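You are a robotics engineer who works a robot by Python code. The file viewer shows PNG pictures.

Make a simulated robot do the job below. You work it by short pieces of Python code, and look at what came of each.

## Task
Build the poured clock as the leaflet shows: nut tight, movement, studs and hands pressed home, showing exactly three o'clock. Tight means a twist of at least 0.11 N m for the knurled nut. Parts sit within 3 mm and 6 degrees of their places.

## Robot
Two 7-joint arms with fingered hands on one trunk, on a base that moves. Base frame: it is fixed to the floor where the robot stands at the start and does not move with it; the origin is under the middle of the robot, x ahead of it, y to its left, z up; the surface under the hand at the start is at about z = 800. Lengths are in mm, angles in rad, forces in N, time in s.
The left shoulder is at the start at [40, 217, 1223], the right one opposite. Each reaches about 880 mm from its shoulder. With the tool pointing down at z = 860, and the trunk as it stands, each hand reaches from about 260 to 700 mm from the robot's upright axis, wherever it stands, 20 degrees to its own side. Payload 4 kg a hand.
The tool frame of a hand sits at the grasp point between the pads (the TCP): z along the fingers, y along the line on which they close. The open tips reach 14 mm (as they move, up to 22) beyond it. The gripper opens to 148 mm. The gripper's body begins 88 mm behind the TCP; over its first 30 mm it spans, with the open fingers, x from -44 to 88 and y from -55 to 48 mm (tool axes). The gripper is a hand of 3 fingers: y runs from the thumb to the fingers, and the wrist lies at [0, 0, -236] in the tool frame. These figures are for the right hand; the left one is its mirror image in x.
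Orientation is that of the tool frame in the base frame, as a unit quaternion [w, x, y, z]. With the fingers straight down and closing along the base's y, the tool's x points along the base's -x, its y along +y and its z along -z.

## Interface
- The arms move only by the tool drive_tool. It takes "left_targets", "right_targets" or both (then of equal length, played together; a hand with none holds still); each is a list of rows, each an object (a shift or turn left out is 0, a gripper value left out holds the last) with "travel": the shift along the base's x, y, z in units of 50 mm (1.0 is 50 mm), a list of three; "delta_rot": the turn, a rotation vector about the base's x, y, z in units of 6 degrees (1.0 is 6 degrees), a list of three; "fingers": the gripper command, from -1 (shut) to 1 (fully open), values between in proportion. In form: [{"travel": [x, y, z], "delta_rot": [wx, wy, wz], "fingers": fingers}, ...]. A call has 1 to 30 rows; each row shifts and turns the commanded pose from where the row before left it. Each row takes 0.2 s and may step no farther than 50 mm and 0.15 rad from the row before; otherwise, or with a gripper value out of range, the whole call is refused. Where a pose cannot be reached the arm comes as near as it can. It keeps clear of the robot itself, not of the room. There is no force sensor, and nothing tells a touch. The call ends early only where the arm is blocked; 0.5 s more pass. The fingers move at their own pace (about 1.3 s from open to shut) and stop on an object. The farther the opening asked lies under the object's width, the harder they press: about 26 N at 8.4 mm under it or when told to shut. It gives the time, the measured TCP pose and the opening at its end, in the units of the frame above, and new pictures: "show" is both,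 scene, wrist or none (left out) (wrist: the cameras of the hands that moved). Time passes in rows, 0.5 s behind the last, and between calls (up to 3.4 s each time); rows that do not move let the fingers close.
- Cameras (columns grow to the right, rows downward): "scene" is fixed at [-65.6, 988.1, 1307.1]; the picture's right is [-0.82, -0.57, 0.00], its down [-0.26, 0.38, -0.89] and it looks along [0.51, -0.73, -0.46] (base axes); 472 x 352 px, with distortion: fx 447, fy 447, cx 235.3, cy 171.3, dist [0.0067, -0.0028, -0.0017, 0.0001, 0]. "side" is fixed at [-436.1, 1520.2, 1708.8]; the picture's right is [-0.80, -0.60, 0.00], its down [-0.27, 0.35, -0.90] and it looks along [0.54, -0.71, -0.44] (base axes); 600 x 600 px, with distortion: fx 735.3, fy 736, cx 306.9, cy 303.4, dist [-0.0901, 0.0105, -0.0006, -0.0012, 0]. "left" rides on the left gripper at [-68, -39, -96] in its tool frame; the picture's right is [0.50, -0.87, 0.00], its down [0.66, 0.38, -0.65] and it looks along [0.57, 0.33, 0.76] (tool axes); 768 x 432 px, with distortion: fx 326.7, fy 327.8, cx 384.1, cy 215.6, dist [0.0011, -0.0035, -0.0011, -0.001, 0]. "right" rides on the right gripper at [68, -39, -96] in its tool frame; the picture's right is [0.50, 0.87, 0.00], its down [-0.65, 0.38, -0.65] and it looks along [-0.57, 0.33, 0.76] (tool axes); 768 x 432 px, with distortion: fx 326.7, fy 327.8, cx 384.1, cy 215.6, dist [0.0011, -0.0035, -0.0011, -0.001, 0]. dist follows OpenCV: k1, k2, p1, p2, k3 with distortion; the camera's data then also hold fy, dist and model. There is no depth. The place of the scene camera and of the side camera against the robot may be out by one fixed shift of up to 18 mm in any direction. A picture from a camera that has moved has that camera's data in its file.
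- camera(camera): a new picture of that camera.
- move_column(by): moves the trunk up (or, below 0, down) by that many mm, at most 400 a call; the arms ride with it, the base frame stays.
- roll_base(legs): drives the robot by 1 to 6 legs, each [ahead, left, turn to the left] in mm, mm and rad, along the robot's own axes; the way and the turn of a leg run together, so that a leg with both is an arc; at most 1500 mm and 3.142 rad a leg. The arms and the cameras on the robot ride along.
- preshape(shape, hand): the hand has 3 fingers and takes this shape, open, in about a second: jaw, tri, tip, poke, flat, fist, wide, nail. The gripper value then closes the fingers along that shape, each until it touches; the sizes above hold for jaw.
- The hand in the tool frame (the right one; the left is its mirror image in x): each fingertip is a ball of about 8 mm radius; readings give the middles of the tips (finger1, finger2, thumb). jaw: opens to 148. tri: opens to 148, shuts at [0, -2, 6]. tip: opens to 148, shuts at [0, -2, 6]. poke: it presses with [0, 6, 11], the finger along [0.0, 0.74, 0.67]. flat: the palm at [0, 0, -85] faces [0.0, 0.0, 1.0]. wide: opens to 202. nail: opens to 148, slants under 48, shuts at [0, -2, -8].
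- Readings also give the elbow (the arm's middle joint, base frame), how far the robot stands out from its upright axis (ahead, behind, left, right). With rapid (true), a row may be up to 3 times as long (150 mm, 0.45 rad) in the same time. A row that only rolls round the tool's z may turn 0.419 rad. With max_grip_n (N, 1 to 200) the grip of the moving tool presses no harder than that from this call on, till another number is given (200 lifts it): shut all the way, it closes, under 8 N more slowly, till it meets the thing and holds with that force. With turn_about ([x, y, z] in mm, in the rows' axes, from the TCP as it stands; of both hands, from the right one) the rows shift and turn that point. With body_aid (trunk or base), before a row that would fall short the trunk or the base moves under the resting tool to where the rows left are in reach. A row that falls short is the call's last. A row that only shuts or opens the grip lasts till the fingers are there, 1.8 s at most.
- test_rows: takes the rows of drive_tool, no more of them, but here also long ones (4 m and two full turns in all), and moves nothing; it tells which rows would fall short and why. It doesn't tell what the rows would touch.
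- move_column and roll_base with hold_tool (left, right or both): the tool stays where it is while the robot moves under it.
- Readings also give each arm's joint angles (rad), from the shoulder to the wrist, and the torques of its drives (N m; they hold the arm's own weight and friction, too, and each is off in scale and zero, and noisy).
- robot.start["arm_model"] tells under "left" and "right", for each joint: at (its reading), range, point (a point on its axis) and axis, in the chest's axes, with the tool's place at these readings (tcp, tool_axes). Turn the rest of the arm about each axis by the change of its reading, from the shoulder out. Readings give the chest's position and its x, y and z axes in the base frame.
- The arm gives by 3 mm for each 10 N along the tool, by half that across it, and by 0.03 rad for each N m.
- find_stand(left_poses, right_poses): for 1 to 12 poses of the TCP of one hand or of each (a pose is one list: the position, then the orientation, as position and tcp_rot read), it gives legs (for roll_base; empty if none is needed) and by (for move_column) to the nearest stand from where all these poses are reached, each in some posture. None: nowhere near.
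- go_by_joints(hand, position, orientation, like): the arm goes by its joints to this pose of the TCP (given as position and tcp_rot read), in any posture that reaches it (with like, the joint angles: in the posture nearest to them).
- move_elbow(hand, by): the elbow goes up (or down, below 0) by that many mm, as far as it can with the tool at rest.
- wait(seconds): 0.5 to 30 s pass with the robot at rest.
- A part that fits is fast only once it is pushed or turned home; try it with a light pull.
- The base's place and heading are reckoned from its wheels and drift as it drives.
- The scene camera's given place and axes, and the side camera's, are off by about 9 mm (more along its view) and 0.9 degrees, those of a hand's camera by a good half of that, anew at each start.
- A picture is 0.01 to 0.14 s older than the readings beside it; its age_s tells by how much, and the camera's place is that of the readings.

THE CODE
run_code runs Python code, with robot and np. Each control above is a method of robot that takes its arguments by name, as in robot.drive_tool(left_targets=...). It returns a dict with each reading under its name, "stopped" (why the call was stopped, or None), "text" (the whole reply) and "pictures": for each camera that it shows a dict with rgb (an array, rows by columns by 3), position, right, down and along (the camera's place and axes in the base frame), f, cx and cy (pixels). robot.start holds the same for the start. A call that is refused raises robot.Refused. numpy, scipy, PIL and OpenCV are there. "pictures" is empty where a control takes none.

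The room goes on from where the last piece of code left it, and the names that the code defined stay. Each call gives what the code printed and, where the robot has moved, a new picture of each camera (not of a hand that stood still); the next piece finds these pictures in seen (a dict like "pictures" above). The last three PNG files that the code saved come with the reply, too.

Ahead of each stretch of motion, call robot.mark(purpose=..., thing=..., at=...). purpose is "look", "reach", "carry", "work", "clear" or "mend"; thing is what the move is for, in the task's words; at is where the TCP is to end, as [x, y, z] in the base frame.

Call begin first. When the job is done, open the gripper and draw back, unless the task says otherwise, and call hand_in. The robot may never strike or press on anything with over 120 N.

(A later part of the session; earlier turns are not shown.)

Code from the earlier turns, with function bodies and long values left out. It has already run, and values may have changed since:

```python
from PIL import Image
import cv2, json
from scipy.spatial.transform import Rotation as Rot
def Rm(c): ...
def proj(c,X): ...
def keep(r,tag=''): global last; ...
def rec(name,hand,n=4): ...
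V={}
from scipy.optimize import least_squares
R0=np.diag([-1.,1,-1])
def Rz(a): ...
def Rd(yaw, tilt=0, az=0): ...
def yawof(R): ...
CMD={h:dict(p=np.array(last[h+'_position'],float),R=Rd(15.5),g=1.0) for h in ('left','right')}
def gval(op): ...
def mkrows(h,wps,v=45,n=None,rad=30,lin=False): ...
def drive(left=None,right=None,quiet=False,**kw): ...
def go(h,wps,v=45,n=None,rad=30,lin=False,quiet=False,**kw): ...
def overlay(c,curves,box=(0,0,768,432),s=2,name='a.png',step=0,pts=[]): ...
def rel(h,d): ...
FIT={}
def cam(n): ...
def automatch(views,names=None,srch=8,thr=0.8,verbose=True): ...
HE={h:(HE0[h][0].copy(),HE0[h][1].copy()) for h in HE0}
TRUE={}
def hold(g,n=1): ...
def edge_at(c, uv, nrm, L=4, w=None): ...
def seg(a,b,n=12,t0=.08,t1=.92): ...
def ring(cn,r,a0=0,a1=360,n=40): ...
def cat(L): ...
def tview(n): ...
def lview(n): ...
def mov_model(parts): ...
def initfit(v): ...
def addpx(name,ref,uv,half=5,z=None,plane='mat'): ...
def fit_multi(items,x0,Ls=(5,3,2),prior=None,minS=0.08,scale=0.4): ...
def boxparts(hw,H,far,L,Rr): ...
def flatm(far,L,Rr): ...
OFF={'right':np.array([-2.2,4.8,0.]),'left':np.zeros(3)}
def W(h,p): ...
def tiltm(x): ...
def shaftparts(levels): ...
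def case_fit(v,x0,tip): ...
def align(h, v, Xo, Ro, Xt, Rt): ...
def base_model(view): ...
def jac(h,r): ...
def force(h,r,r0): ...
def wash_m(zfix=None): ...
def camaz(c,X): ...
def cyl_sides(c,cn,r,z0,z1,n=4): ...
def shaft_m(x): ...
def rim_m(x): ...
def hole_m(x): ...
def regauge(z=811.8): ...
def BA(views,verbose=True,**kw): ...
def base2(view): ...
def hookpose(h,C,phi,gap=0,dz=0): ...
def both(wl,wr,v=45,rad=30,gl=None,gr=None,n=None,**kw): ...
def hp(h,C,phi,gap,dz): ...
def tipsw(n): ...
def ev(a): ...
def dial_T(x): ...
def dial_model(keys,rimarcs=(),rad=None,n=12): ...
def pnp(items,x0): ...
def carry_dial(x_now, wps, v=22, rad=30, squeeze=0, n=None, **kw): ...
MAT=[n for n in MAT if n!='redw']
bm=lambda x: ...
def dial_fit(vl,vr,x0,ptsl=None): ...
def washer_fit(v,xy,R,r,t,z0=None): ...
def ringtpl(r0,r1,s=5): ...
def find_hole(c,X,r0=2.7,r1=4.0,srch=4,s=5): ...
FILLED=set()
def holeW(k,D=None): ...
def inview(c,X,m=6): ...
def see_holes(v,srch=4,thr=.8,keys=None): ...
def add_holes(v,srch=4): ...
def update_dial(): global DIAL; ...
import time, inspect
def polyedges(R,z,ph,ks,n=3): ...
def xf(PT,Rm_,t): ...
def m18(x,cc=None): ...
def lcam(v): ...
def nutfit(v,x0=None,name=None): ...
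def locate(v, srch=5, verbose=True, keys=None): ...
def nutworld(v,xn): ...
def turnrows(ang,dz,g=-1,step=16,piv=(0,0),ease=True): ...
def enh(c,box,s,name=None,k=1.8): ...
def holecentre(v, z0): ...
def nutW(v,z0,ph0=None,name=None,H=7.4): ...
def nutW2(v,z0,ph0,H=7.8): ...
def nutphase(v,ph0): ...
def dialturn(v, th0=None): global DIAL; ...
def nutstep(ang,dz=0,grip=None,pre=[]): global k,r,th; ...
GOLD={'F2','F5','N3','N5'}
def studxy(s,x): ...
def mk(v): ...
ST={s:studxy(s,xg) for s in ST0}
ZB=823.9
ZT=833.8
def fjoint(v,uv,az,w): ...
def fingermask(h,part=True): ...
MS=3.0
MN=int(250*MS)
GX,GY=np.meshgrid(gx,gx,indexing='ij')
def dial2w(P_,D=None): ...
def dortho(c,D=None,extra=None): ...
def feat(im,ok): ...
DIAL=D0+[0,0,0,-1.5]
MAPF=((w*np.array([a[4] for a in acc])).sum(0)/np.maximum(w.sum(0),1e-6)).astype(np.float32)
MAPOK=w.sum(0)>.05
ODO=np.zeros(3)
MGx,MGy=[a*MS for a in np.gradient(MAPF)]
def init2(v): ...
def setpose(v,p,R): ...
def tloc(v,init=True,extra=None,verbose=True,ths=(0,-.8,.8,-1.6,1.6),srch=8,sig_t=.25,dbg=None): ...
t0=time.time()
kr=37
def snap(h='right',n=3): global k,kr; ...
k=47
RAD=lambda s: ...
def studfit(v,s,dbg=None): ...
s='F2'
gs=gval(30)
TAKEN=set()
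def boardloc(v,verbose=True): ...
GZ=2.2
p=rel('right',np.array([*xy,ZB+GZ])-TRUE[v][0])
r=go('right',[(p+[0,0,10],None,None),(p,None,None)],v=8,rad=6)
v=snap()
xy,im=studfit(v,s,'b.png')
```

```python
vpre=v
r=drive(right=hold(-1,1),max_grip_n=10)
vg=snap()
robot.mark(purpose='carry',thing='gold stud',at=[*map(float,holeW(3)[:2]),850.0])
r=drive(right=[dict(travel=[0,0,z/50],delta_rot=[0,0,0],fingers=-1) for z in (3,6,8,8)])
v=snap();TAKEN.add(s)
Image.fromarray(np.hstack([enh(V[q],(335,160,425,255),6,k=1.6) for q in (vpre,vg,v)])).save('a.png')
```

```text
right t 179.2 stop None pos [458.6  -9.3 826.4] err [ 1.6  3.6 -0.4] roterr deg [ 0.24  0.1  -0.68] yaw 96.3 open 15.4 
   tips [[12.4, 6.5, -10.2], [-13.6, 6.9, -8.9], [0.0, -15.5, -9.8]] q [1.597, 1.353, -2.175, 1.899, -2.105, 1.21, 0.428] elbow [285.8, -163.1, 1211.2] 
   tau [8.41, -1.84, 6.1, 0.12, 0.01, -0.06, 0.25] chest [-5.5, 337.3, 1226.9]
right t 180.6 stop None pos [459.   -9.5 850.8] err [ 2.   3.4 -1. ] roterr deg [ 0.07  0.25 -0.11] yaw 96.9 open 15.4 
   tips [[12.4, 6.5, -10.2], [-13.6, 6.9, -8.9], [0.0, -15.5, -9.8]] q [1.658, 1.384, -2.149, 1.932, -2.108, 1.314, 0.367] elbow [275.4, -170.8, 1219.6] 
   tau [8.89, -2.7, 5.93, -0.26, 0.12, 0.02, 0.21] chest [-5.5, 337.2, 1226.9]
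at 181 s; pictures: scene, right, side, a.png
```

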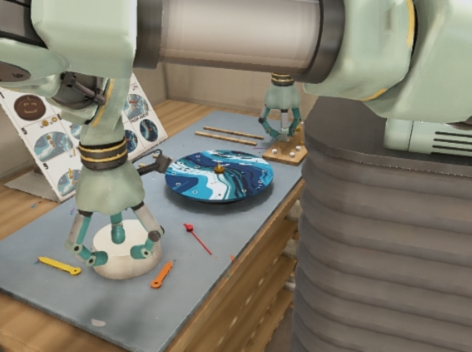

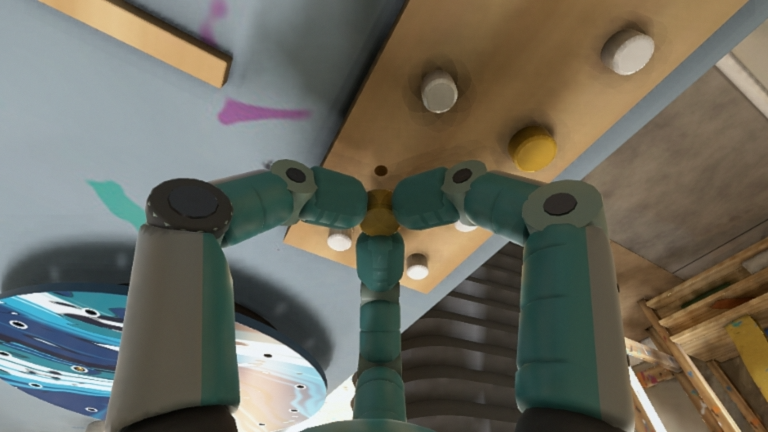

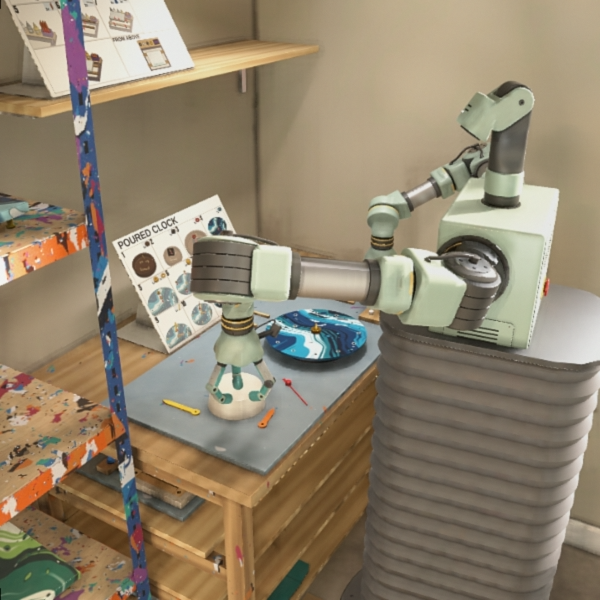

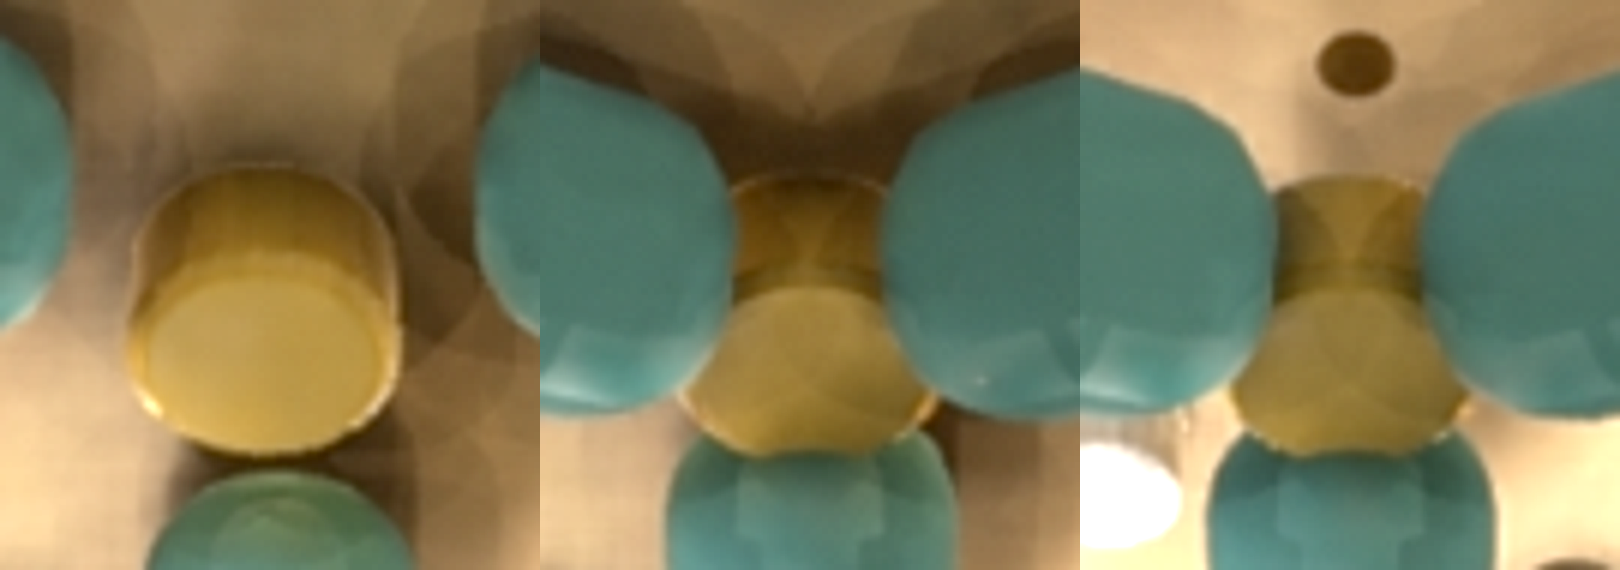

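```python
def heldfit(v,rr,z0=-1.3,x0=(0,0),dbg=None,tiltsig=2.0,zsig=.5,s_=6,verbose=True):
    c=lcam(v);az=camaz(c,np.zeros(3));w=22 if rr>8 else 20
    PT=cat([ring((0,0,0),rr,az-w,az+w,10),ring((0,0,9.9),rr-1.25,az-w,az+w,8),ring((0,0,9.2),rr-.1,az+(100 if rr>8 else 112),az+150,10),ring((0,0,9.2),rr-.1,az-150,az-(100 if rr>8 else 112),10)])
    def m(x): return xf(PT,Rot.from_rotvec(np.radians([x[3],x[4],0])).as_matrix(),x[:3])
    best=None
    for d in (0,-.8,.8):
        x,i=fit_multi([(c,m)],[x0[0]+d*np.cos(np.radians(az)),x0[1]+d*np.sin(np.radians(az)),z0,0,0],Ls=(2.5,1.5,1.2),prior=[2,2,zsig,tiltsig,tiltsig],minS=.03)
        if best is None or i['inl']*i['n']>best[1]['inl']*best[1]['n']: best=(x,i)
    x,i=best;e=np.array([np.cos(np.radians(az)),np.sin(np.radians(az))]);n=np.array([-e[1],e[0]])
    ax=Rot.from_rotvec(np.radians([x[3],x[4],0])).as_matrix()[:,2]
    if verbose: print(v,'head foot: toward cam %.2f side %.2f z %.2f | lean toward %.1f side %.1f | inl %.2f n %d'%(x[:2]@e,x[:2]@n,x[2],np.degrees(ax[:2]@e),np.degrees(ax[:2]@n),i['inl'],i['n']))
    u=np.array([380,207]) if V[v]['hand']=='right' else np.array([368,220])
    c2=dict(c);c2['rgb']=np.clip(255*(c['rgb']/255.*1.5)**.8,0,255).astype(np.uint8)
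    return x,ax,overlay(c2,[i['cur'][0][0]],(u[0]-40,u[1]-50,u[0]+40,u[1]+40),s_,dbg)
ims=[heldfit(vpre,8.75,-1.85,zsig=.05)[2],heldfit(vg,8.75,-1.85,zsig=.05)[2],heldfit(v,8.75,-1.85,zsig=.05)[2]]
heldfit(v,8.75,-1.3,zsig=2)
Image.fromarray(np.hstack(ims)).save('a.png')
OFF['right']=np.array([0,4.,-.8])
H=holeW(3)
wps=[(rel('right',[0,0,28]),None,-1),(W('right',[H[0],H[1]-12,884]),Rd(97),-1),(W('right',[H[0],H[1],868]),Rd(97),-1)]
r=go('right',wps,v=40,rad=20);rfree=r
v=snap();tloc(v);print('hole',H,find_hole(cam(v),H,srch=3))
xh,ax,im=heldfit(v,8.75,-1.3,dbg='b.png',zsig=.05)
```

```text
r38 head foot: toward cam 0.18 side -0.03 z -1.86 | lean toward -0.5 side 0.8 | inl 1.00 n 38
r39 head foot: toward cam -0.74 side -0.12 z -1.85 | lean toward 0.4 side -1.3 | inl 0.84 n 38
r40 head foot: toward cam -0.42 side 0.33 z -1.85 | lean toward -1.2 side -0.9 | inl 0.82 n 38
r40 head foot: toward cam -0.24 side 0.09 z -1.52 | lean toward -1.0 side 0.4 | inl 0.79 n 38
right t 183.0 stop None pos [493.5 136.9 870.1] err [0.6 3.1 1.3] roterr deg [ 0.24  0.1  -0.11] yaw 96.9 open 15.3 
   tips [[12.6, 6.5, -8.8], [-11.6, 7.5, -9.1], [0.0, -15.5, -9.8]] q [1.585, 1.028, -2.007, 1.936, -2.119, 1.389, 0.691] elbow [374.3, -83.4, 1218.1] 
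   tau [12.61, -0.51, 6.32, -0.25, 0.0, -0.15, 0.2] chest [-5.8, 339.0, 1227.1]
r41 blocks 129 ncc 0.98 rms 0.22 tcp [493.57 137.94 869.29] corr [-0.01 -0.14 -0.53  0.01 -0.   -0.06] sd [0.12 0.12 0.15] yaw 96.79 tilt [-0.02  0.26]
hole [492.87331424 137.79468728 848.232704  ] (array([492.67640068, 138.03382029, 848.232704  ]), 0.9178558588027954)
r41 head foot: toward cam 1.13 side 0.05 z -1.30 | lean toward -3.5 side -0.9 | inl 0.79 n 38
at 183 s; pictures: scene, right, side, a.png, b.png
```

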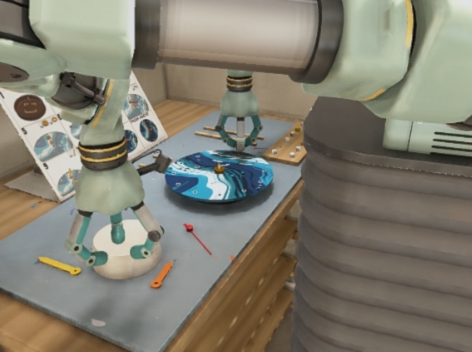

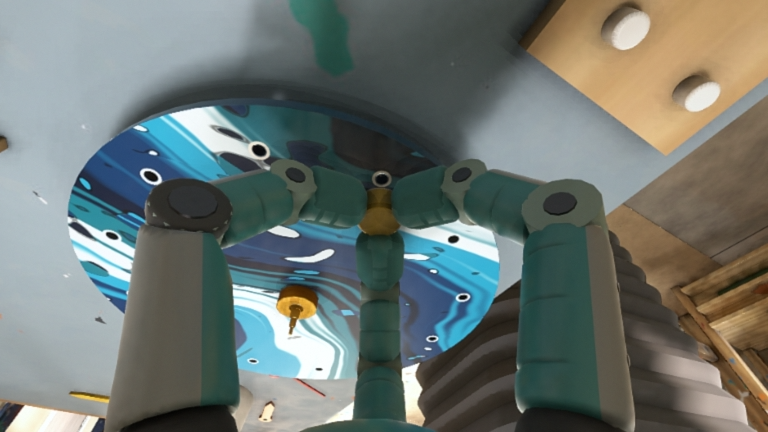

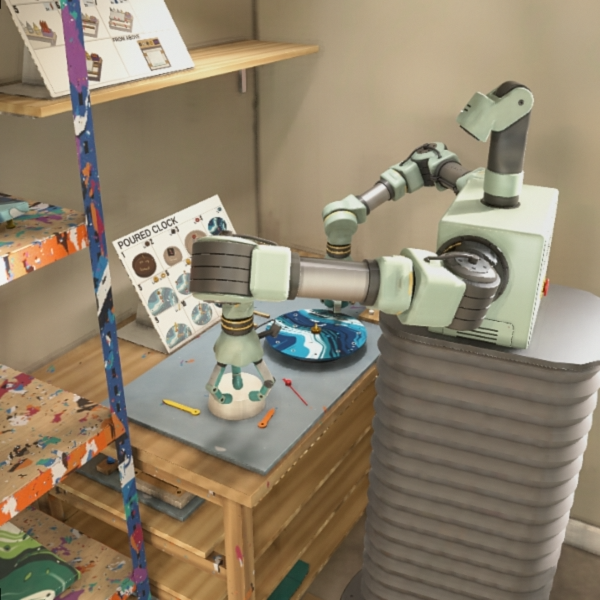

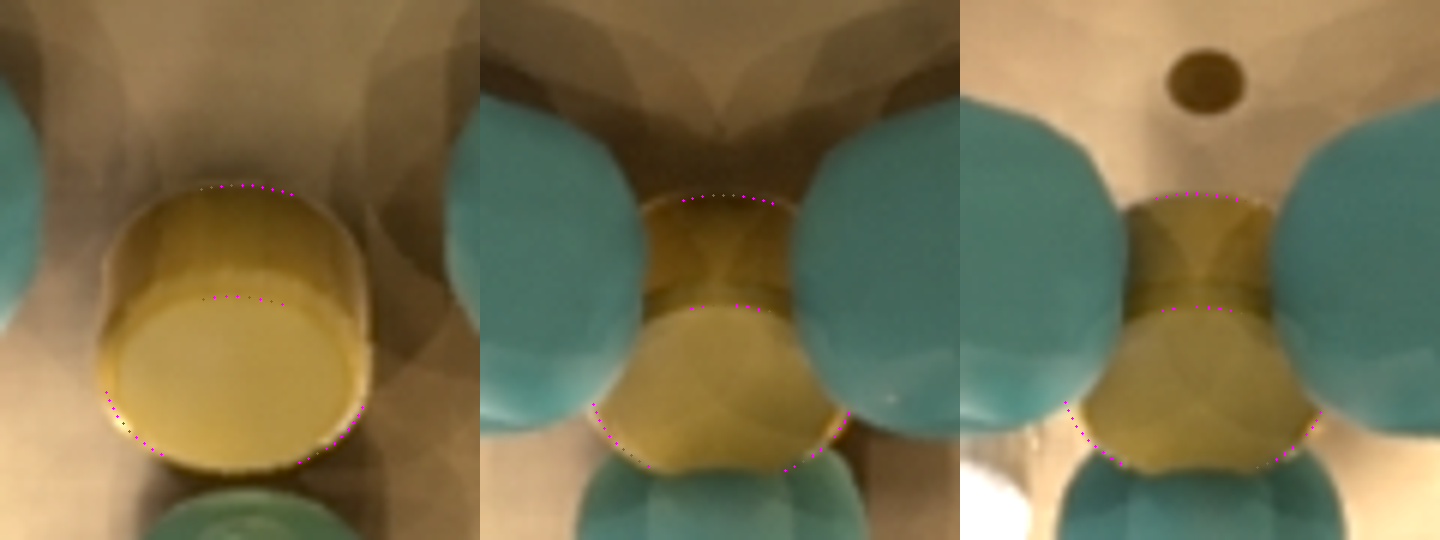

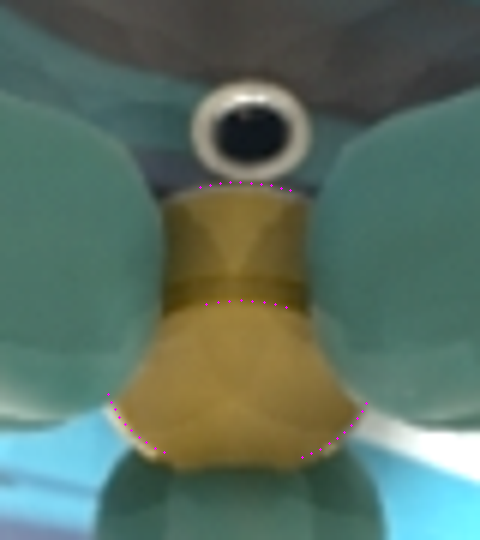

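```python
tgt=np.array([492.72,137.98])
p=rel('right',np.array([*tgt,858.5])-TRUE[v][0])
r=go('right',[(p+[0,0,6],None,None),(p,None,None)],v=5,rad=3);rfree=r
v=snap();tloc(v);print('off',TRUE[v][0][:2]-tgt)
xh,ax,im=heldfit(v,8.75,-2.0,dbg='b.png',zsig=.05)
```

```text
right t 184.2 stop None pos [493.4 137.6 857.7] err [ 1.4  3.8 -0.3] roterr deg [ 0.32  0.02 -0.19] yaw 96.8 open 14.5 
   tips [[12.4, 6.0, -9.5], [-12.2, 6.0, -8.8], [0.0, -14.6, -9.0]] q [1.557, 1.023, -2.007, 1.922, -2.129, 1.367, 0.702] elbow [374.7, -84.4, 1208.0] 
   tau [12.77, -1.32, 6.67, -0.22, 0.01, -0.15, 0.29] chest [-5.8, 339.0, 1227.1]
r42 blocks 128 ncc 0.98 rms 0.22 tcp [493.1  137.39 857.74] corr [-0.86 -1.16 -0.05 -0.03  0.03 -0.02] sd [0.13 0.13 0.15] yaw 96.79 tilt [-0.05  0.25]
off [ 0.38153917 -0.59208531]
r42 head foot: toward cam 3.44 side 0.11 z 1.68 | lean toward -1.8 side 0.7 | inl 0.97 n 38
at 184 s; pictures: scene, right, side, b.png
```

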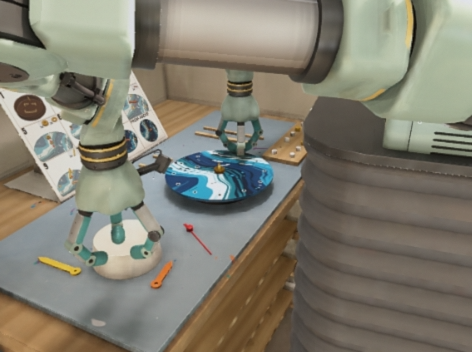

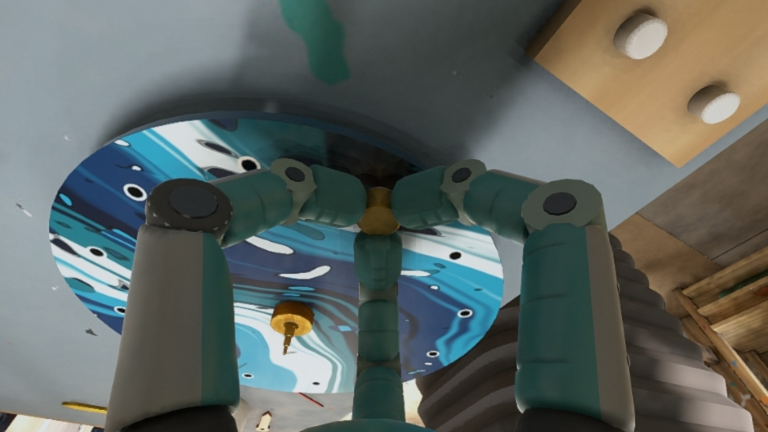

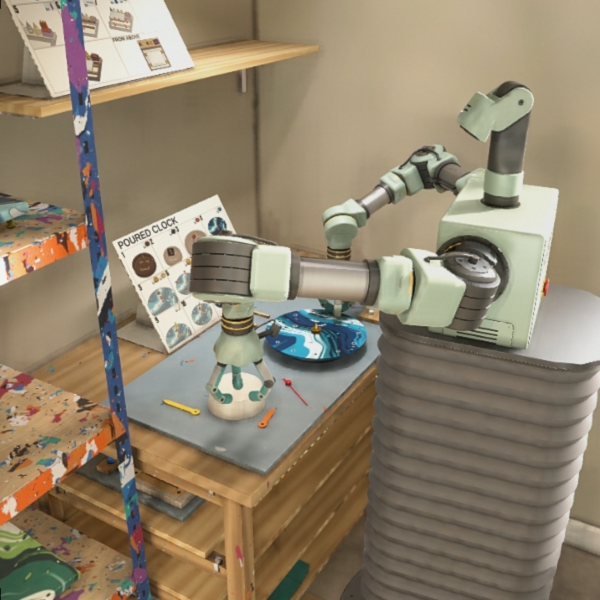

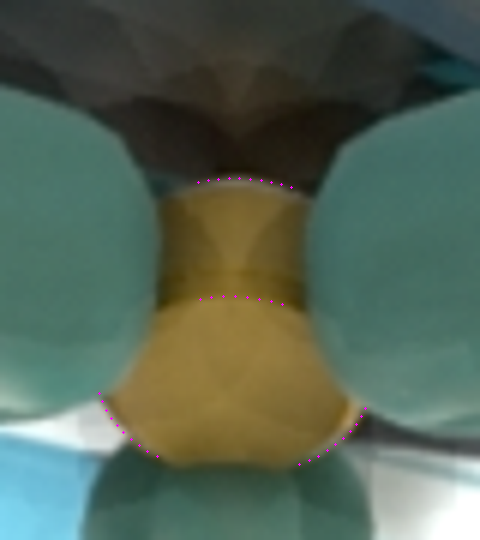

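```python
def heldfit(v,rr,z0=None,dbg=None,tiltsig=2.0,s_=6,verbose=True):
    # z0 given: fit the offset toward the camera; else take it as centred and fit the height
    c=lcam(v);az=camaz(c,np.zeros(3));w=22 if rr>8 else 20;e=np.array([np.cos(np.radians(az)),np.sin(np.radians(az)),0]);n=np.array([-e[1],e[0],0])
    PT=cat([ring((0,0,-5),rr,az-w,az+w,10),ring((0,0,4.9),rr-1.25,az-w,az+w,8),ring((0,0,4.2),rr-.1,az+(100 if rr>8 else 112),az+150,10),ring((0,0,4.2),rr-.1,az-150,az-(100 if rr>8 else 112),10)])
    def ctr(x): return n*x[1]+(e*x[0]+[0,0,z0+5] if z0 is not None else np.array([0,0,x[0]+3.5]))
    def m(x): return xf(PT,Rot.from_rotvec(np.radians(x[2]*n-x[3]*e)).as_matrix(),ctr(x))
    best=None
    for d in (0,-1,1,-2,2):
        x,i=fit_multi([(c,m)],[d,0,0,0],Ls=(2.5,1.5,1.2),prior=[3,2,tiltsig,tiltsig],minS=.03)
        if best is None or i['inl']*i['n']>best[1]['inl']*best[1]['n']: best=(x,i)
    x,i=best;q=ctr(x)
    if verbose: print(v,'head: toward cam %.2f side %.2f foot z %.2f | lean toward %.1f side %.1f | inl %.2f n %d'%(q@e,q@n,q[2]-5,x[2],x[3],i['inl'],i['n']))
    u=np.array([380,207]) if V[v]['hand']=='right' else np.array([368,220])
    c2=dict(c);c2['rgb']=np.clip(255*(c['rgb']/255.*1.5)**.8,0,255).astype(np.uint8)
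    return q,Rot.from_rotvec(np.radians(x[2]*n-x[3]*e)).as_matrix()[:,2],overlay(c2,[i['cur'][0][0]],(u[0]-40,u[1]-50,u[0]+40,u[1]+40),s_,dbg)
for q in ('r38','r39','r40','r41','r42'): heldfit(q,8.75)
robot.mark(purpose='work',thing='gold stud',at=[492.7,138.0,850.0])
rows=[dict(travel=[-.4/50,.6/50,-.5/50],delta_rot=[0,0,0],fingers=-1)]+[dict(travel=[0,0,-z/50],delta_rot=[0,0,0],fingers=-1) for z in (1,1.5,2,2)]
r=drive(right=rows);print(force('right',r,rfree))
v=snap();tloc(v);print('off',TRUE[v][0]-[*tgt,DIAL[2]])
xh,ax,im=heldfit(v,8.75,dbg='b.png')
```

```text
r38 head: toward cam 0.00 side 0.01 foot z -2.03 | lean toward -0.6 side 0.9 | inl 1.00 n 38
r39 head: toward cam 0.00 side -0.16 foot z -0.91 | lean toward 0.8 side -1.3 | inl 0.92 n 38
r40 head: toward cam 0.00 side 0.11 foot z -1.25 | lean toward 12.4 side -4.6 | inl 0.87 n 38
r41 head: toward cam -0.00 side -0.04 foot z -2.22 | lean toward 8.9 side -0.3 | inl 0.82 n 38
r42 head: toward cam 0.00 side 0.17 foot z -1.69 | lean toward 0.8 side 0.2 | inl 0.79 n 38
right t 185.5 stop None pos [493.9 137.2 850.6] err [ 2.3  2.8 -0.4] roterr deg [ 0.32  0.02 -0.11] yaw 96.9 open 14.4 
   tips [[12.4, 6.0, -9.5], [-12.2, 6.0, -8.8], [0.0, -14.6, -9.0]] q [1.539, 1.019, -2.007, 1.915, -2.135, 1.351, 0.707] elbow [379.5, -83.4, 1206.4] 
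   tau [12.64, -0.36, 6.32, -0.43, -0.11, -0.06, 0.27] chest [-5.8, 339.1, 1227.1]
[ 0.2 -1.  -0.4]
r43 blocks 129 ncc 0.98 rms 0.23 tcp [492.69 137.59 850.89] corr [-1.05 -0.4   0.1  -0.01  0.02 -0.22] sd [0.14 0.14 0.16] yaw 96.69 tilt [-0.01  0.29]
off [-0.0264983  -0.39354249  2.66018448]
r43 head: toward cam -0.00 side 0.04 foot z -1.89 | lean toward 0.5 side 2.0 | inl 0.92 n 38
at 186 s; pictures: scene, right, side, b.png
```

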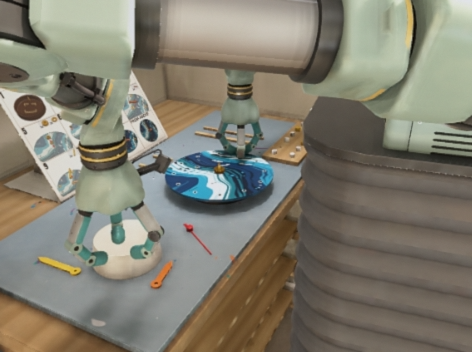

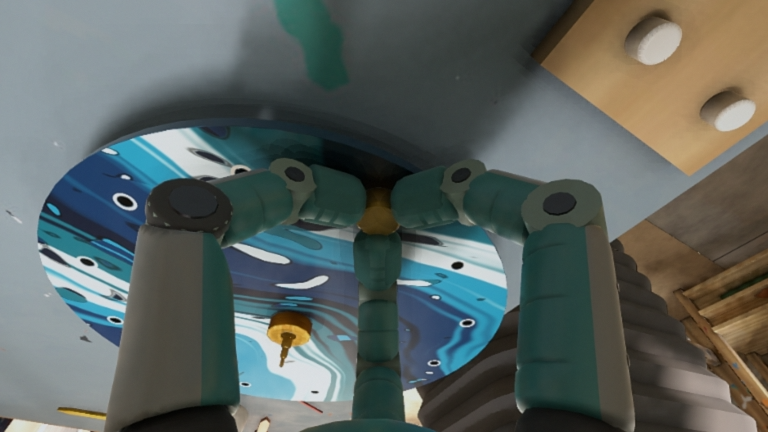

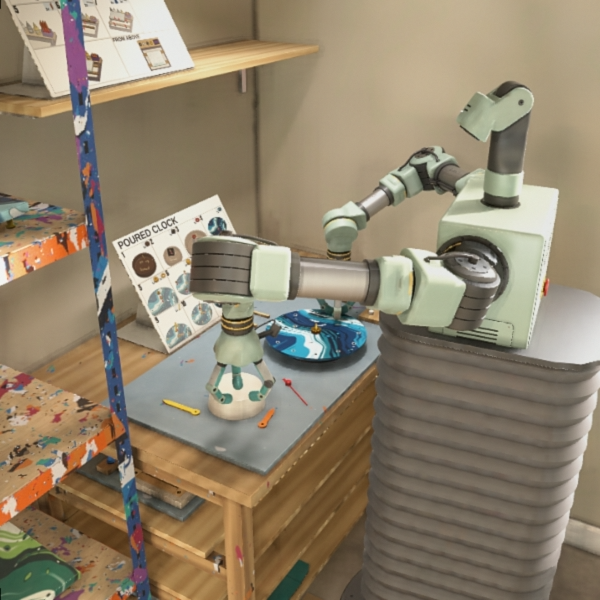

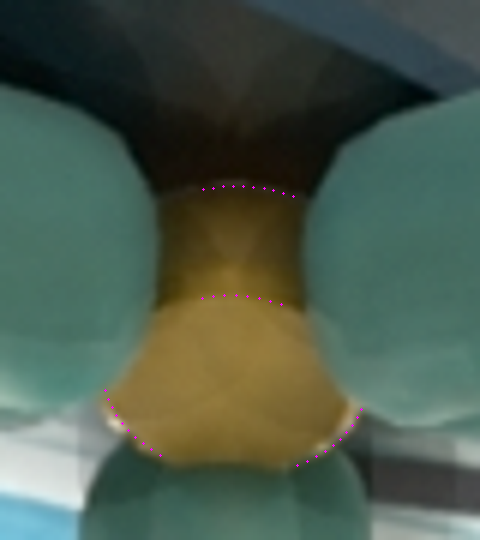

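```python
def dz(zs,g=-1): return [dict(travel=[0,0,z/50],delta_rot=[0,0,0],fingers=g) for z in zs]
def studz(v,kk,rr,dbg=None):
    # height of the head over the dial, taking it as standing on the hole's axis
    c=cam(v);Hh=holeW(kk);az=camaz(c,Hh);w=22 if rr>8 else 20;n=np.array([-np.sin(np.radians(az)),np.cos(np.radians(az)),0])
    PT=cat([ring((0,0,0),rr,az-w,az+w,10),ring((0,0,9.9),rr-1.25,az-w,az+w,8),ring((0,0,9.2),rr-.1,az+(100 if rr>8 else 112),az+150,10),ring((0,0,9.2),rr-.1,az-150,az-(100 if rr>8 else 112),10)])
    best=None
    for d in (0,1,2,3.5,5):
        x,i=fit_multi([(c,lambda x:(PT[0]+Hh+n*x[1]+[0,0,x[0]],PT[1]))],[d,0],Ls=(2.5,1.5,1.2),prior=[3,.5],minS=.03)
        if best is None or i['inl']*i['n']>best[1]['inl']*best[1]['n']: best=(x,i)
    x,i=best;print(v,'head over dial %.2f side %.2f inl %.2f'%(x[0],x[1],i['inl']));return x[0]
studz(v,3,8.75);v0=v
r=drive(right=dz([-1.7]*3));print(force('right',r,rfree))
v=snap();tloc(v,sig_t=.6);print('off',TRUE[v][0]-[*tgt,DIAL[2]])
xh,ax,im=heldfit(v,8.75);studz(v,3,8.75)
Image.fromarray(np.hstack([enh(V[q],(335,160,425,255),6,k=2) for q in (v0,v)])).save('a.png')
```

```text
r43 head over dial 0.72 side -0.23 inl 0.95
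right t 186.6 stop None pos [492.3 137.8 847.9] err [0.7 3.4 2. ] roterr deg [ 0.24  0.1  -0.19] yaw 96.8 open 15.3 
   tips [[12.6, 5.7, -9.8], [-12.0, 5.4, -8.9], [0.0, -15.0, -9.1]] q [1.531, 1.016, -2.005, 1.911, -2.14, 1.347, 0.714] elbow [378.3, -78.4, 1202.8] 
   tau [10.56, -1.14, 4.0, -0.01, 0.35, 0.12, 0.21] chest [-6.3, 339.0, 1227.2]
[-1.7 -0.4 -6.5]
r44 blocks 121 ncc 0.99 rms 0.22 tcp [492.2  138.21 848.37] corr [-0.12 -0.27  0.75 -0.06 -0.08 -0.12] sd [0.14 0.15 0.17] yaw 96.70 tilt [0.03 0.16]
off [-0.52370576  0.22818446  0.14207587]
r44 head: toward cam 0.00 side -0.06 foot z -1.28 | lean toward 9.4 side 0.6 | inl 0.76 n 38
r44 head over dial -0.08 side -0.29 inl 0.89
at 187 s; pictures: scene, side, a.png
```

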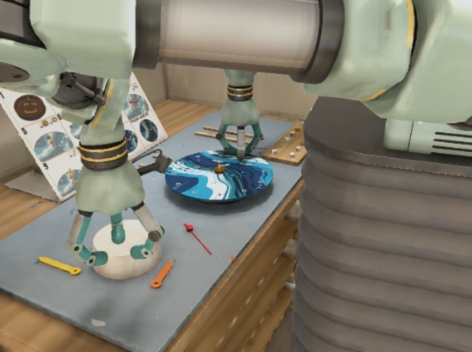

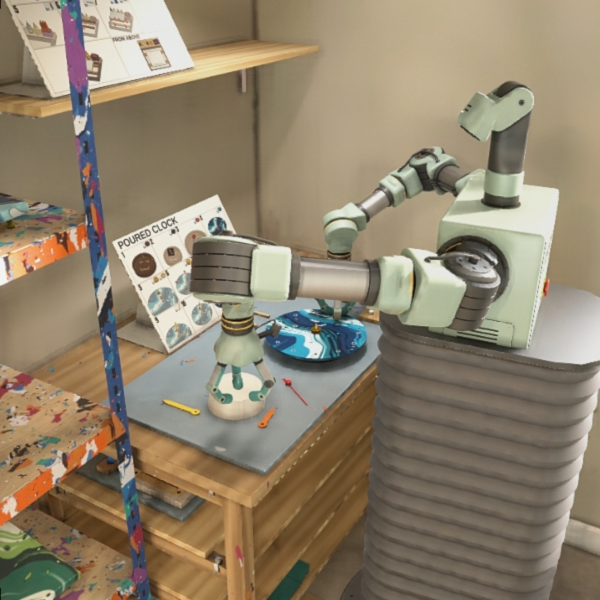

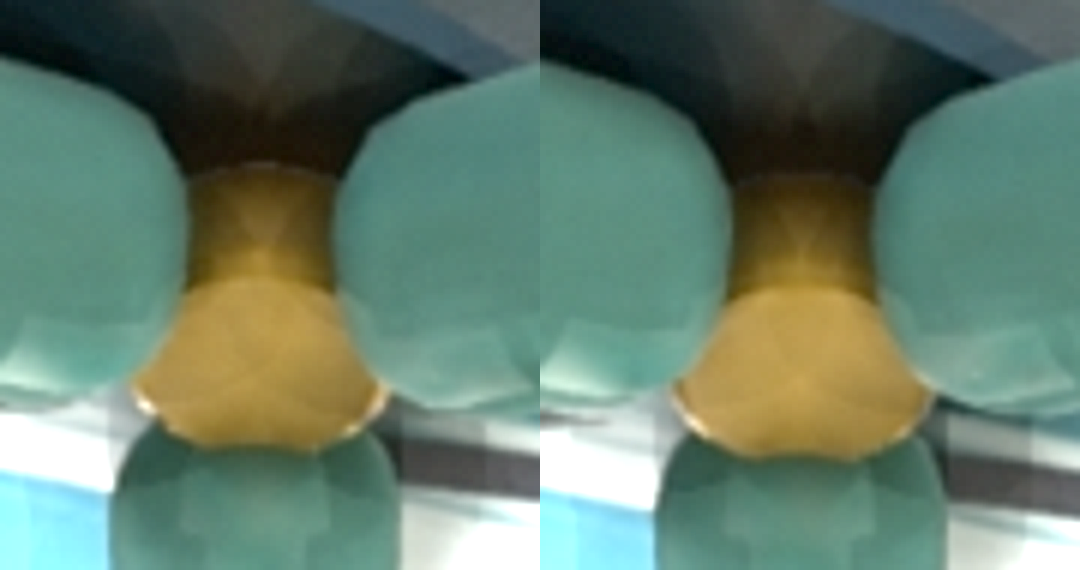

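```python
v0=v
r=drive(right=dz([2.5,2.5,2]));print(force('right',r,rfree))
v=snap();tloc(v,sig_t=1.);print('off',TRUE[v][0]-[*tgt,DIAL[2]])
xh,ax,im=heldfit(v,8.75);studz(v,3,8.75)
Image.fromarray(np.hstack([enh(V[q],(335,160,425,255),6,k=2) for q in (v0,v)])).save('a.png')
```

```text
right t 187.5 stop None pos [491.7 136.7 850.6] err [ 0.1  2.3 -2.3] roterr deg [ 0.07  0.25 -0.35] yaw 96.6 open 13.7 
   tips [[12.6, 5.7, -9.8], [-13.1, 6.5, -9.2], [1.1, -14.6, -8.9]] q [1.538, 1.016, -2.005, 1.915, -2.135, 1.36, 0.707] elbow [377.7, -80.1, 1205.8] 
   tau [14.43, 0.33, 6.84, 0.4, 0.09, 0.27, 0.22] chest [-5.4, 339.3, 1227.0]
[-1.3 -1.9  4.7]
r45 blocks 129 ncc 0.99 rms 0.27 tcp [492.13 138.   850.34] corr [ 0.1  -0.1   0.01  0.01  0.02  0.03] sd [0.14 0.14 0.17] yaw 96.75 tilt [-0.36  0.1 ]
off [-0.59094647  0.01573636  2.11037181]
r45 head: toward cam 0.00 side 0.09 foot z -2.86 | lean toward -0.5 side -0.3 | inl 0.82 n 38
r45 head over dial -0.12 side -0.38 inl 0.87
at 188 s; pictures: scene, side, a.png
```

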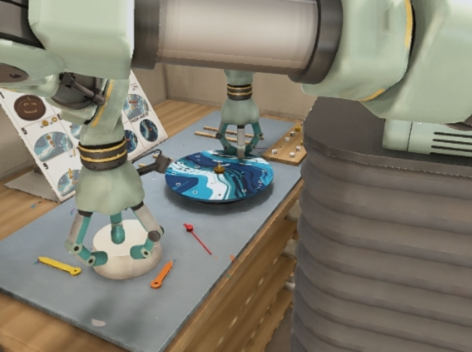

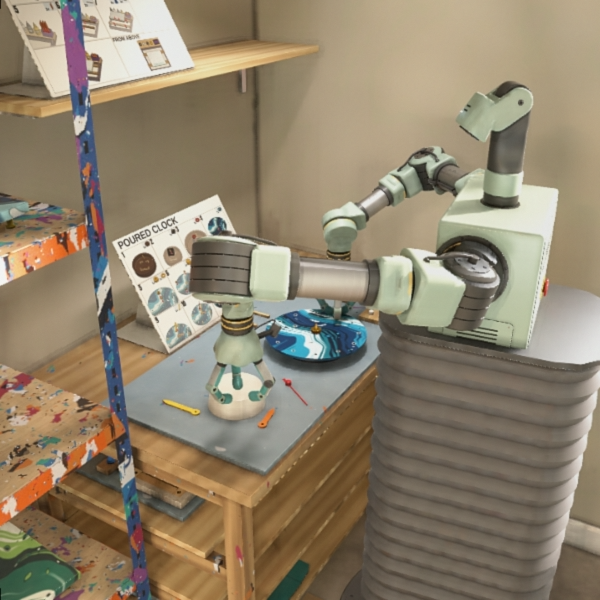

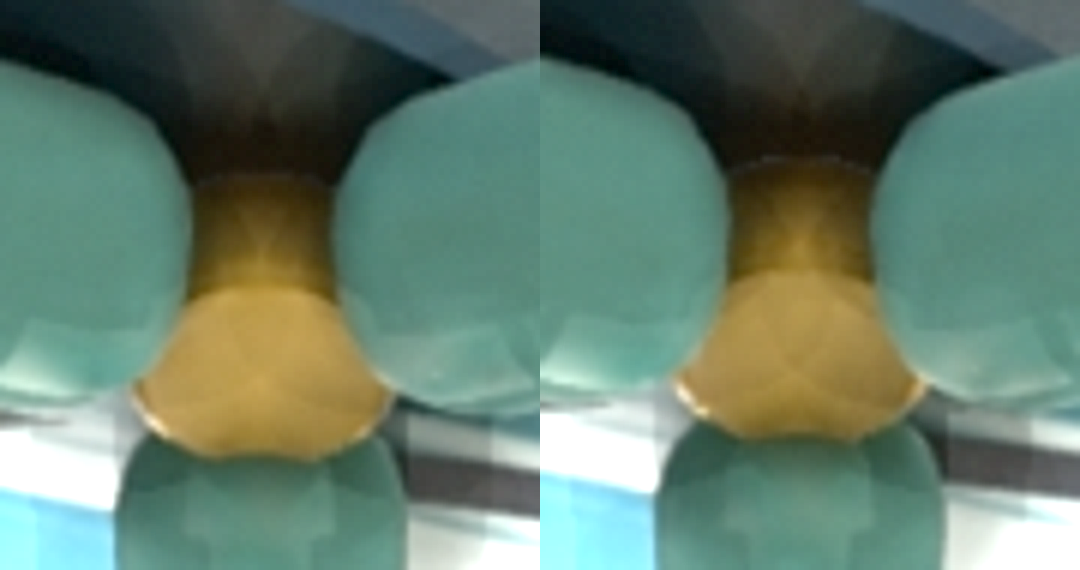

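```python
FILLED.add(3)
ZC=890
def kind(s): return 'gold stud' if s in GOLD else 'white stud'
def fetch(s,yaw,first=False):
    global rfree
    gs=gval(2*RAD(s)+12.5)
    robot.mark(purpose='clear',thing=kind(prev),at=[*map(float,(CMD['right']['p']+OFF['right'])[:2]),float(ZC)])
    g0=gval(max(2*RAD(prev)+10,2*RAD(s)+12.5))
    drive(right=hold(g0,1),quiet=True)
    robot.mark(purpose='reach',thing=kind(s),at=[*map(float,ST[s]),ZB+GZ])
    p0=CMD['right']['p'];y0=yawof(CMD['right']['R']);dy=(yaw-y0+180)%360-180
    wps=[([p0[0],p0[1],ZC+2],None,g0),(W('right',[*ST[s],ZC-12]),Rd(yaw),g0),(W('right',[*ST[s],846]),Rd(yaw),g0)]
    r=go('right',wps,v=46,rad=22,quiet=True)
    print('elbow',r['right_elbow'],'wall gap %.0f'%(r['right_elbow'][1]+313-.133*(r['right_elbow'][0]-400)),'q7',r['right_joint angles'][6],'open',r['right_opening'])
    v=snap();boardloc(v);xy,im=studfit(v,s,'a.png');print('tcp-stud',(TRUE[v][0]-[*xy,ZB]).round(2),'OFF',(TRUE[v][0]-CMD['right']['p']).round(1))
    return v,xy
GZ=2.0;prev='F2';s='N3'
v,xy=fetch(s,157)
```

```text
elbow [218.3, -197.8, 1211.7] wall gap 139 q7 -0.782 open 29.7
r46 ['F1', 'F3', 'F4', 'F5', 'N3', 'N5', 'N6'] shift [ 0.32  0.45 -0.49] sd [0.04 0.03 0.06] inl 0.74 tcp [414.03 -58.74 845.97]
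N3 at [414.26 -59.15   8.64] vs grid [ 0.34 -0.21] inl 0.79 n 42 med 0.38
tcp-stud [-0.23  0.41 22.07] OFF [ 0.1  4.2 -0.8]
at 192 s; pictures: scene, right, side, a.png
```

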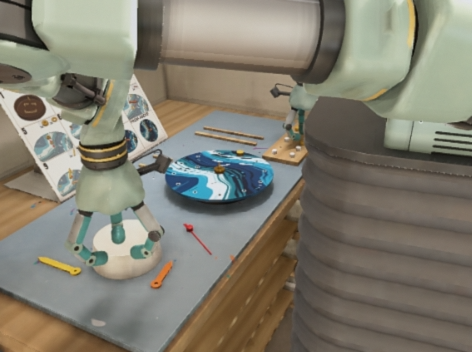

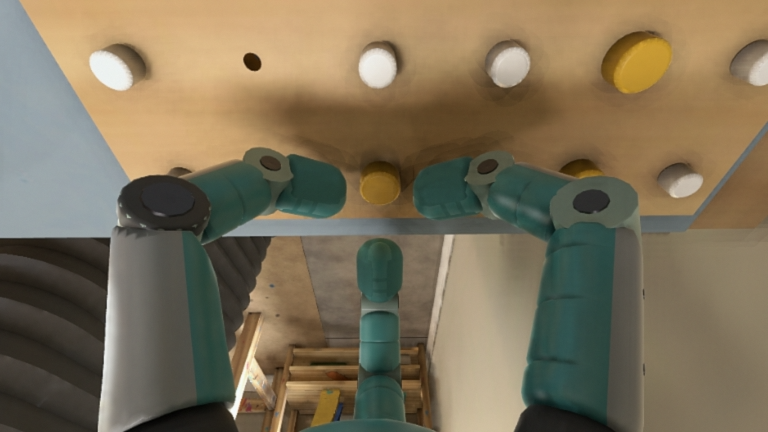

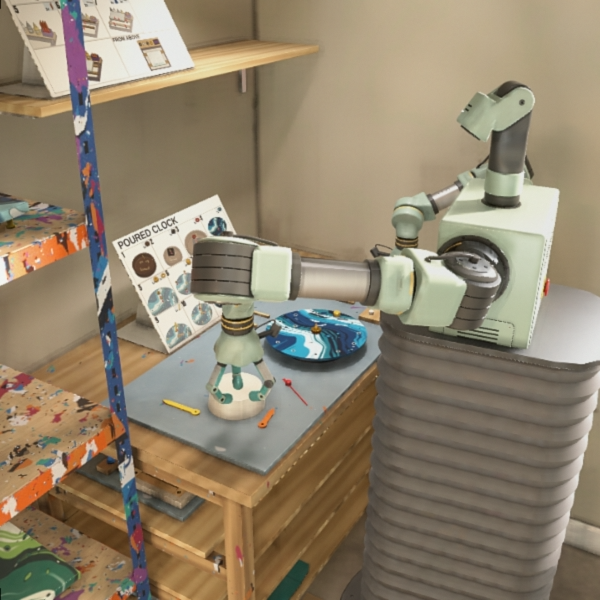

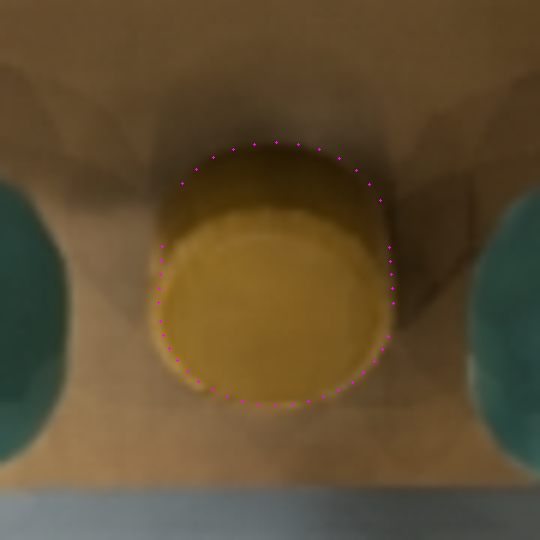

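```python
def pick(s,v,xy,kk,yaw2,zh=861.5):
    global rfree
    p=rel('right',np.array([*xy,ZB+GZ])-TRUE[v][0])
    rows,_=mkrows('right',[(p+[0,0,10],None,None),(p,None,None)],8,None,6)
    r=drive(right=rows+hold(CMD['right']['g'],1)+hold(-1,1),max_grip_n=10,quiet=True)
    print('grip',r['right_opening'],r['right_fingertips'])
    if abs(r['right_opening']-(2*RAD(s)-2.2))>2.5: raise RuntimeError('odd grip')
    TAKEN.add(s);Hh=holeW(kk)
    robot.mark(purpose='carry',thing=kind(s),at=[*map(float,Hh[:2]),850.0])
    lift=dz([3,7,12]);p0=CMD['right']['p'].copy();CMD['right']['p']=p0+[0,0,22]
    wps=[([p0[0],p0[1],ZC+2],None,-1),(W('right',[*Hh[:2],ZC+2]),Rd(yaw2),-1),(W('right',[*Hh[:2],zh]),Rd(yaw2),-1)]
    rows,_=mkrows('right',wps,46,None,20);CMD['right']['p']=p0
    r=drive(right=lift+rows,quiet=True);rfree=r
    return aim(s,kk)
def aim(s,kk):
    v=snap();tloc(v);Hh=holeW(kk);q,ax,im=heldfit(v,RAD(s),dbg='b.png')
    p,R=TRUE[v];print('open',last['right_opening'],'tcp-hole',(p-Hh).round(2),'OFF',(p-CMD['right']['p']).round(1))
    return v,q,ax
kk=6
v,q,ax=pick(s,v,xy,kk,157)
```

```text
grip 14.6 [[13.6, 7.4, -9.2], [-11.8, 6.8, -7.2], [-0.2, -15.3, -9.7]]
r47 blocks 89 ncc 0.99 rms 0.46 tcp [374.95 229.73 862.22] corr [-0.44 -0.81  0.46 -0.06 -0.06  0.05] sd [0.06 0.05 0.17] yaw 156.59 tilt [-0.17 -0.1 ]
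r47 head: toward cam -0.00 side -0.39 foot z -2.70 | lean toward 1.9 side 1.1 | inl 0.95 n 38
open 14.6 tcp-hole [-1.77 -0.59 13.98] OFF [-1.8  3.4 -0.1]
at 198 s; pictures: scene, right, side, b.png
```

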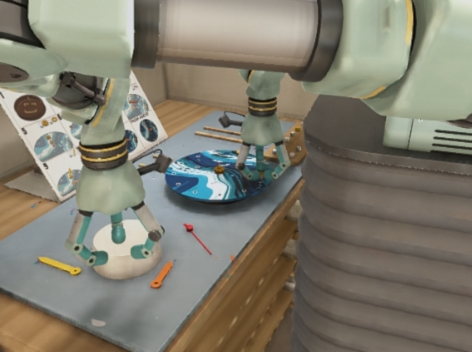

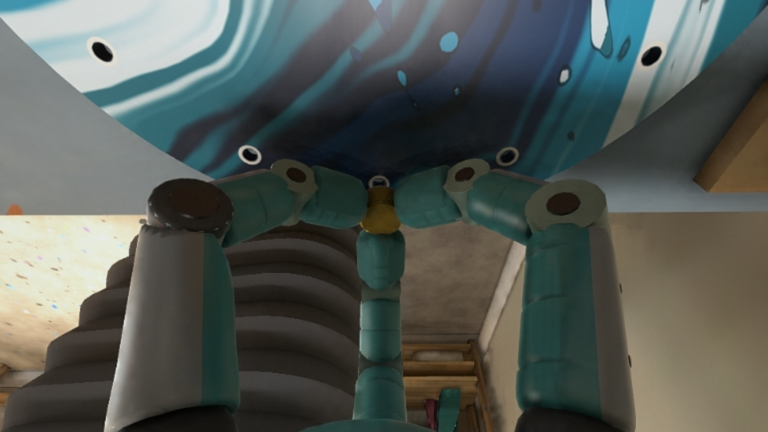

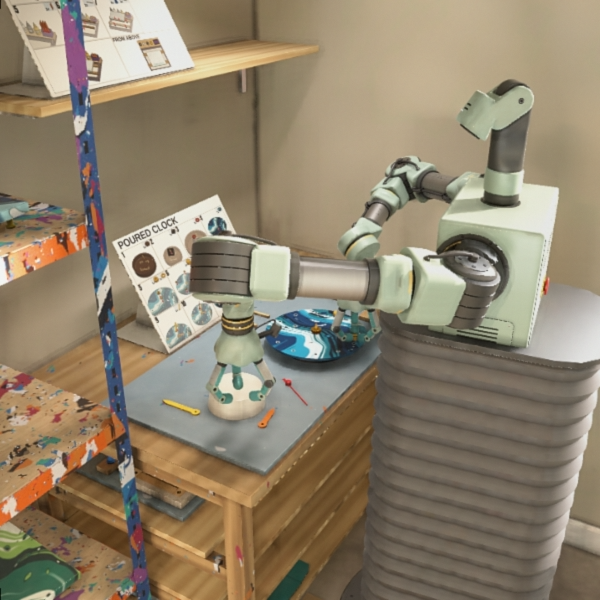

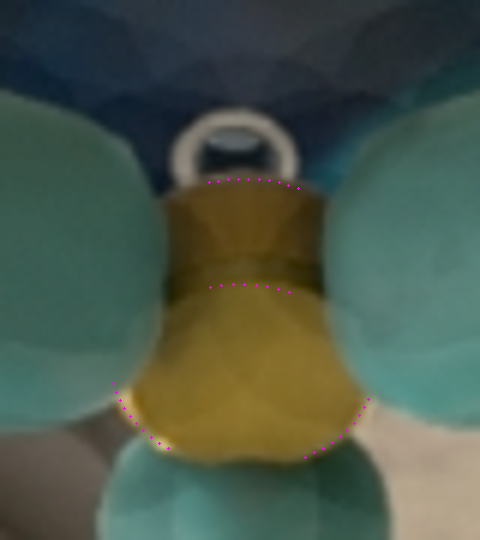

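```python
def insert(s,kk,v,q,ax,along=0.1,depth=2.6):
    p,R=TRUE[v];Hh=holeW(kk);az=camaz(lcam(v),np.zeros(3));e=np.array([np.cos(np.radians(az)),np.sin(np.radians(az)),0])
    lean=np.clip(ax[:2],-.04,.04)*.5
    tip=q+e*along+np.r_[-lean*10,-10];tw=p+R@R0.T@tip
    d=Hh[:2]-tw[:2];zt=Hh[2]+depth-(q[2]-5);D=zt-p[2];print('shift',d.round(2),'down %.1f'%D)
    rows=[dict(travel=[d[0]/50*.6,d[1]/50*.6,-1/50],delta_rot=[0,0,0],fingers=-1),dict(travel=[d[0]/50*.4,d[1]/50*.4,-1.5/50],delta_rot=[0,0,0],fingers=-1)]
    n=max(2,int(np.ceil((-D-2.5)/1.8)));rows+=dz([(D+2.5)/n]*n)
    robot.mark(purpose='work',thing=kind(s),at=[*map(float,Hh[:2]),850.0])
    r=drive(right=rows,quiet=True);F=force('right',r,rfree)
    v2=snap();tloc(v2,verbose=False);p2=TRUE[v2][0];q2,ax2,im=heldfit(v2,RAD(s),dbg='b.png');hz=studz(v2,kk,RAD(s))
    print('F',F,'tcp-hole',(p2-Hh).round(2),'short of aim',(p2-[*(p[:2]+d),zt]).round(2),'open',r['right_opening'])
    return v2,hz,F,p2[2]-zt
def press(s,kk,v,hz,over=4.5,pull=7.0):
    D=hz+over;n=int(np.ceil(D/2));Hh=holeW(kk)
    r=drive(right=dz([-D/n]*n),quiet=True);F1=force('right',r,rfree)
    v1=snap();tloc(v1,verbose=False,sig_t=.6);h1=studz(v1,kk,RAD(s));print('press F',F1,'tcp-hole',(TRUE[v1][0]-Hh).round(2))
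    r=drive(right=dz([pull*.36,pull*.36,pull*.28]),quiet=True);F2=force('right',r,rfree)
    v2=snap();tloc(v2,verbose=False,sig_t=1.);h2=studz(v2,kk,RAD(s));print('pull F',F2,'tcp-hole',(TRUE[v2][0]-Hh).round(2),'read z',r['right_position'][2],'cmd z %.1f'%CMD['right']['p'][2],'open',r['right_opening'])
    Image.fromarray(np.hstack([enh(V[a],(335,160,425,255),5,k=1.8) for a in (v,v1,v2)])).save('c.png')
    return h1,h2,F2
v,hz,F,sh=insert(s,kk,v,q,ax)
```

```text
shift [1.82 1.09] down -8.7
r48 head: toward cam -0.00 side -0.26 foot z -2.24 | lean toward -4.6 side -1.3 | inl 0.89 n 38
r48 head over dial 2.24 side 0.20 inl 0.74
F [-0.   0.2 -1.7] tcp-hole [1.91 1.08 6.99] short of aim [1.87 0.58 1.7 ] open 14.0
at 199 s; pictures: scene, right, side, b.png
```

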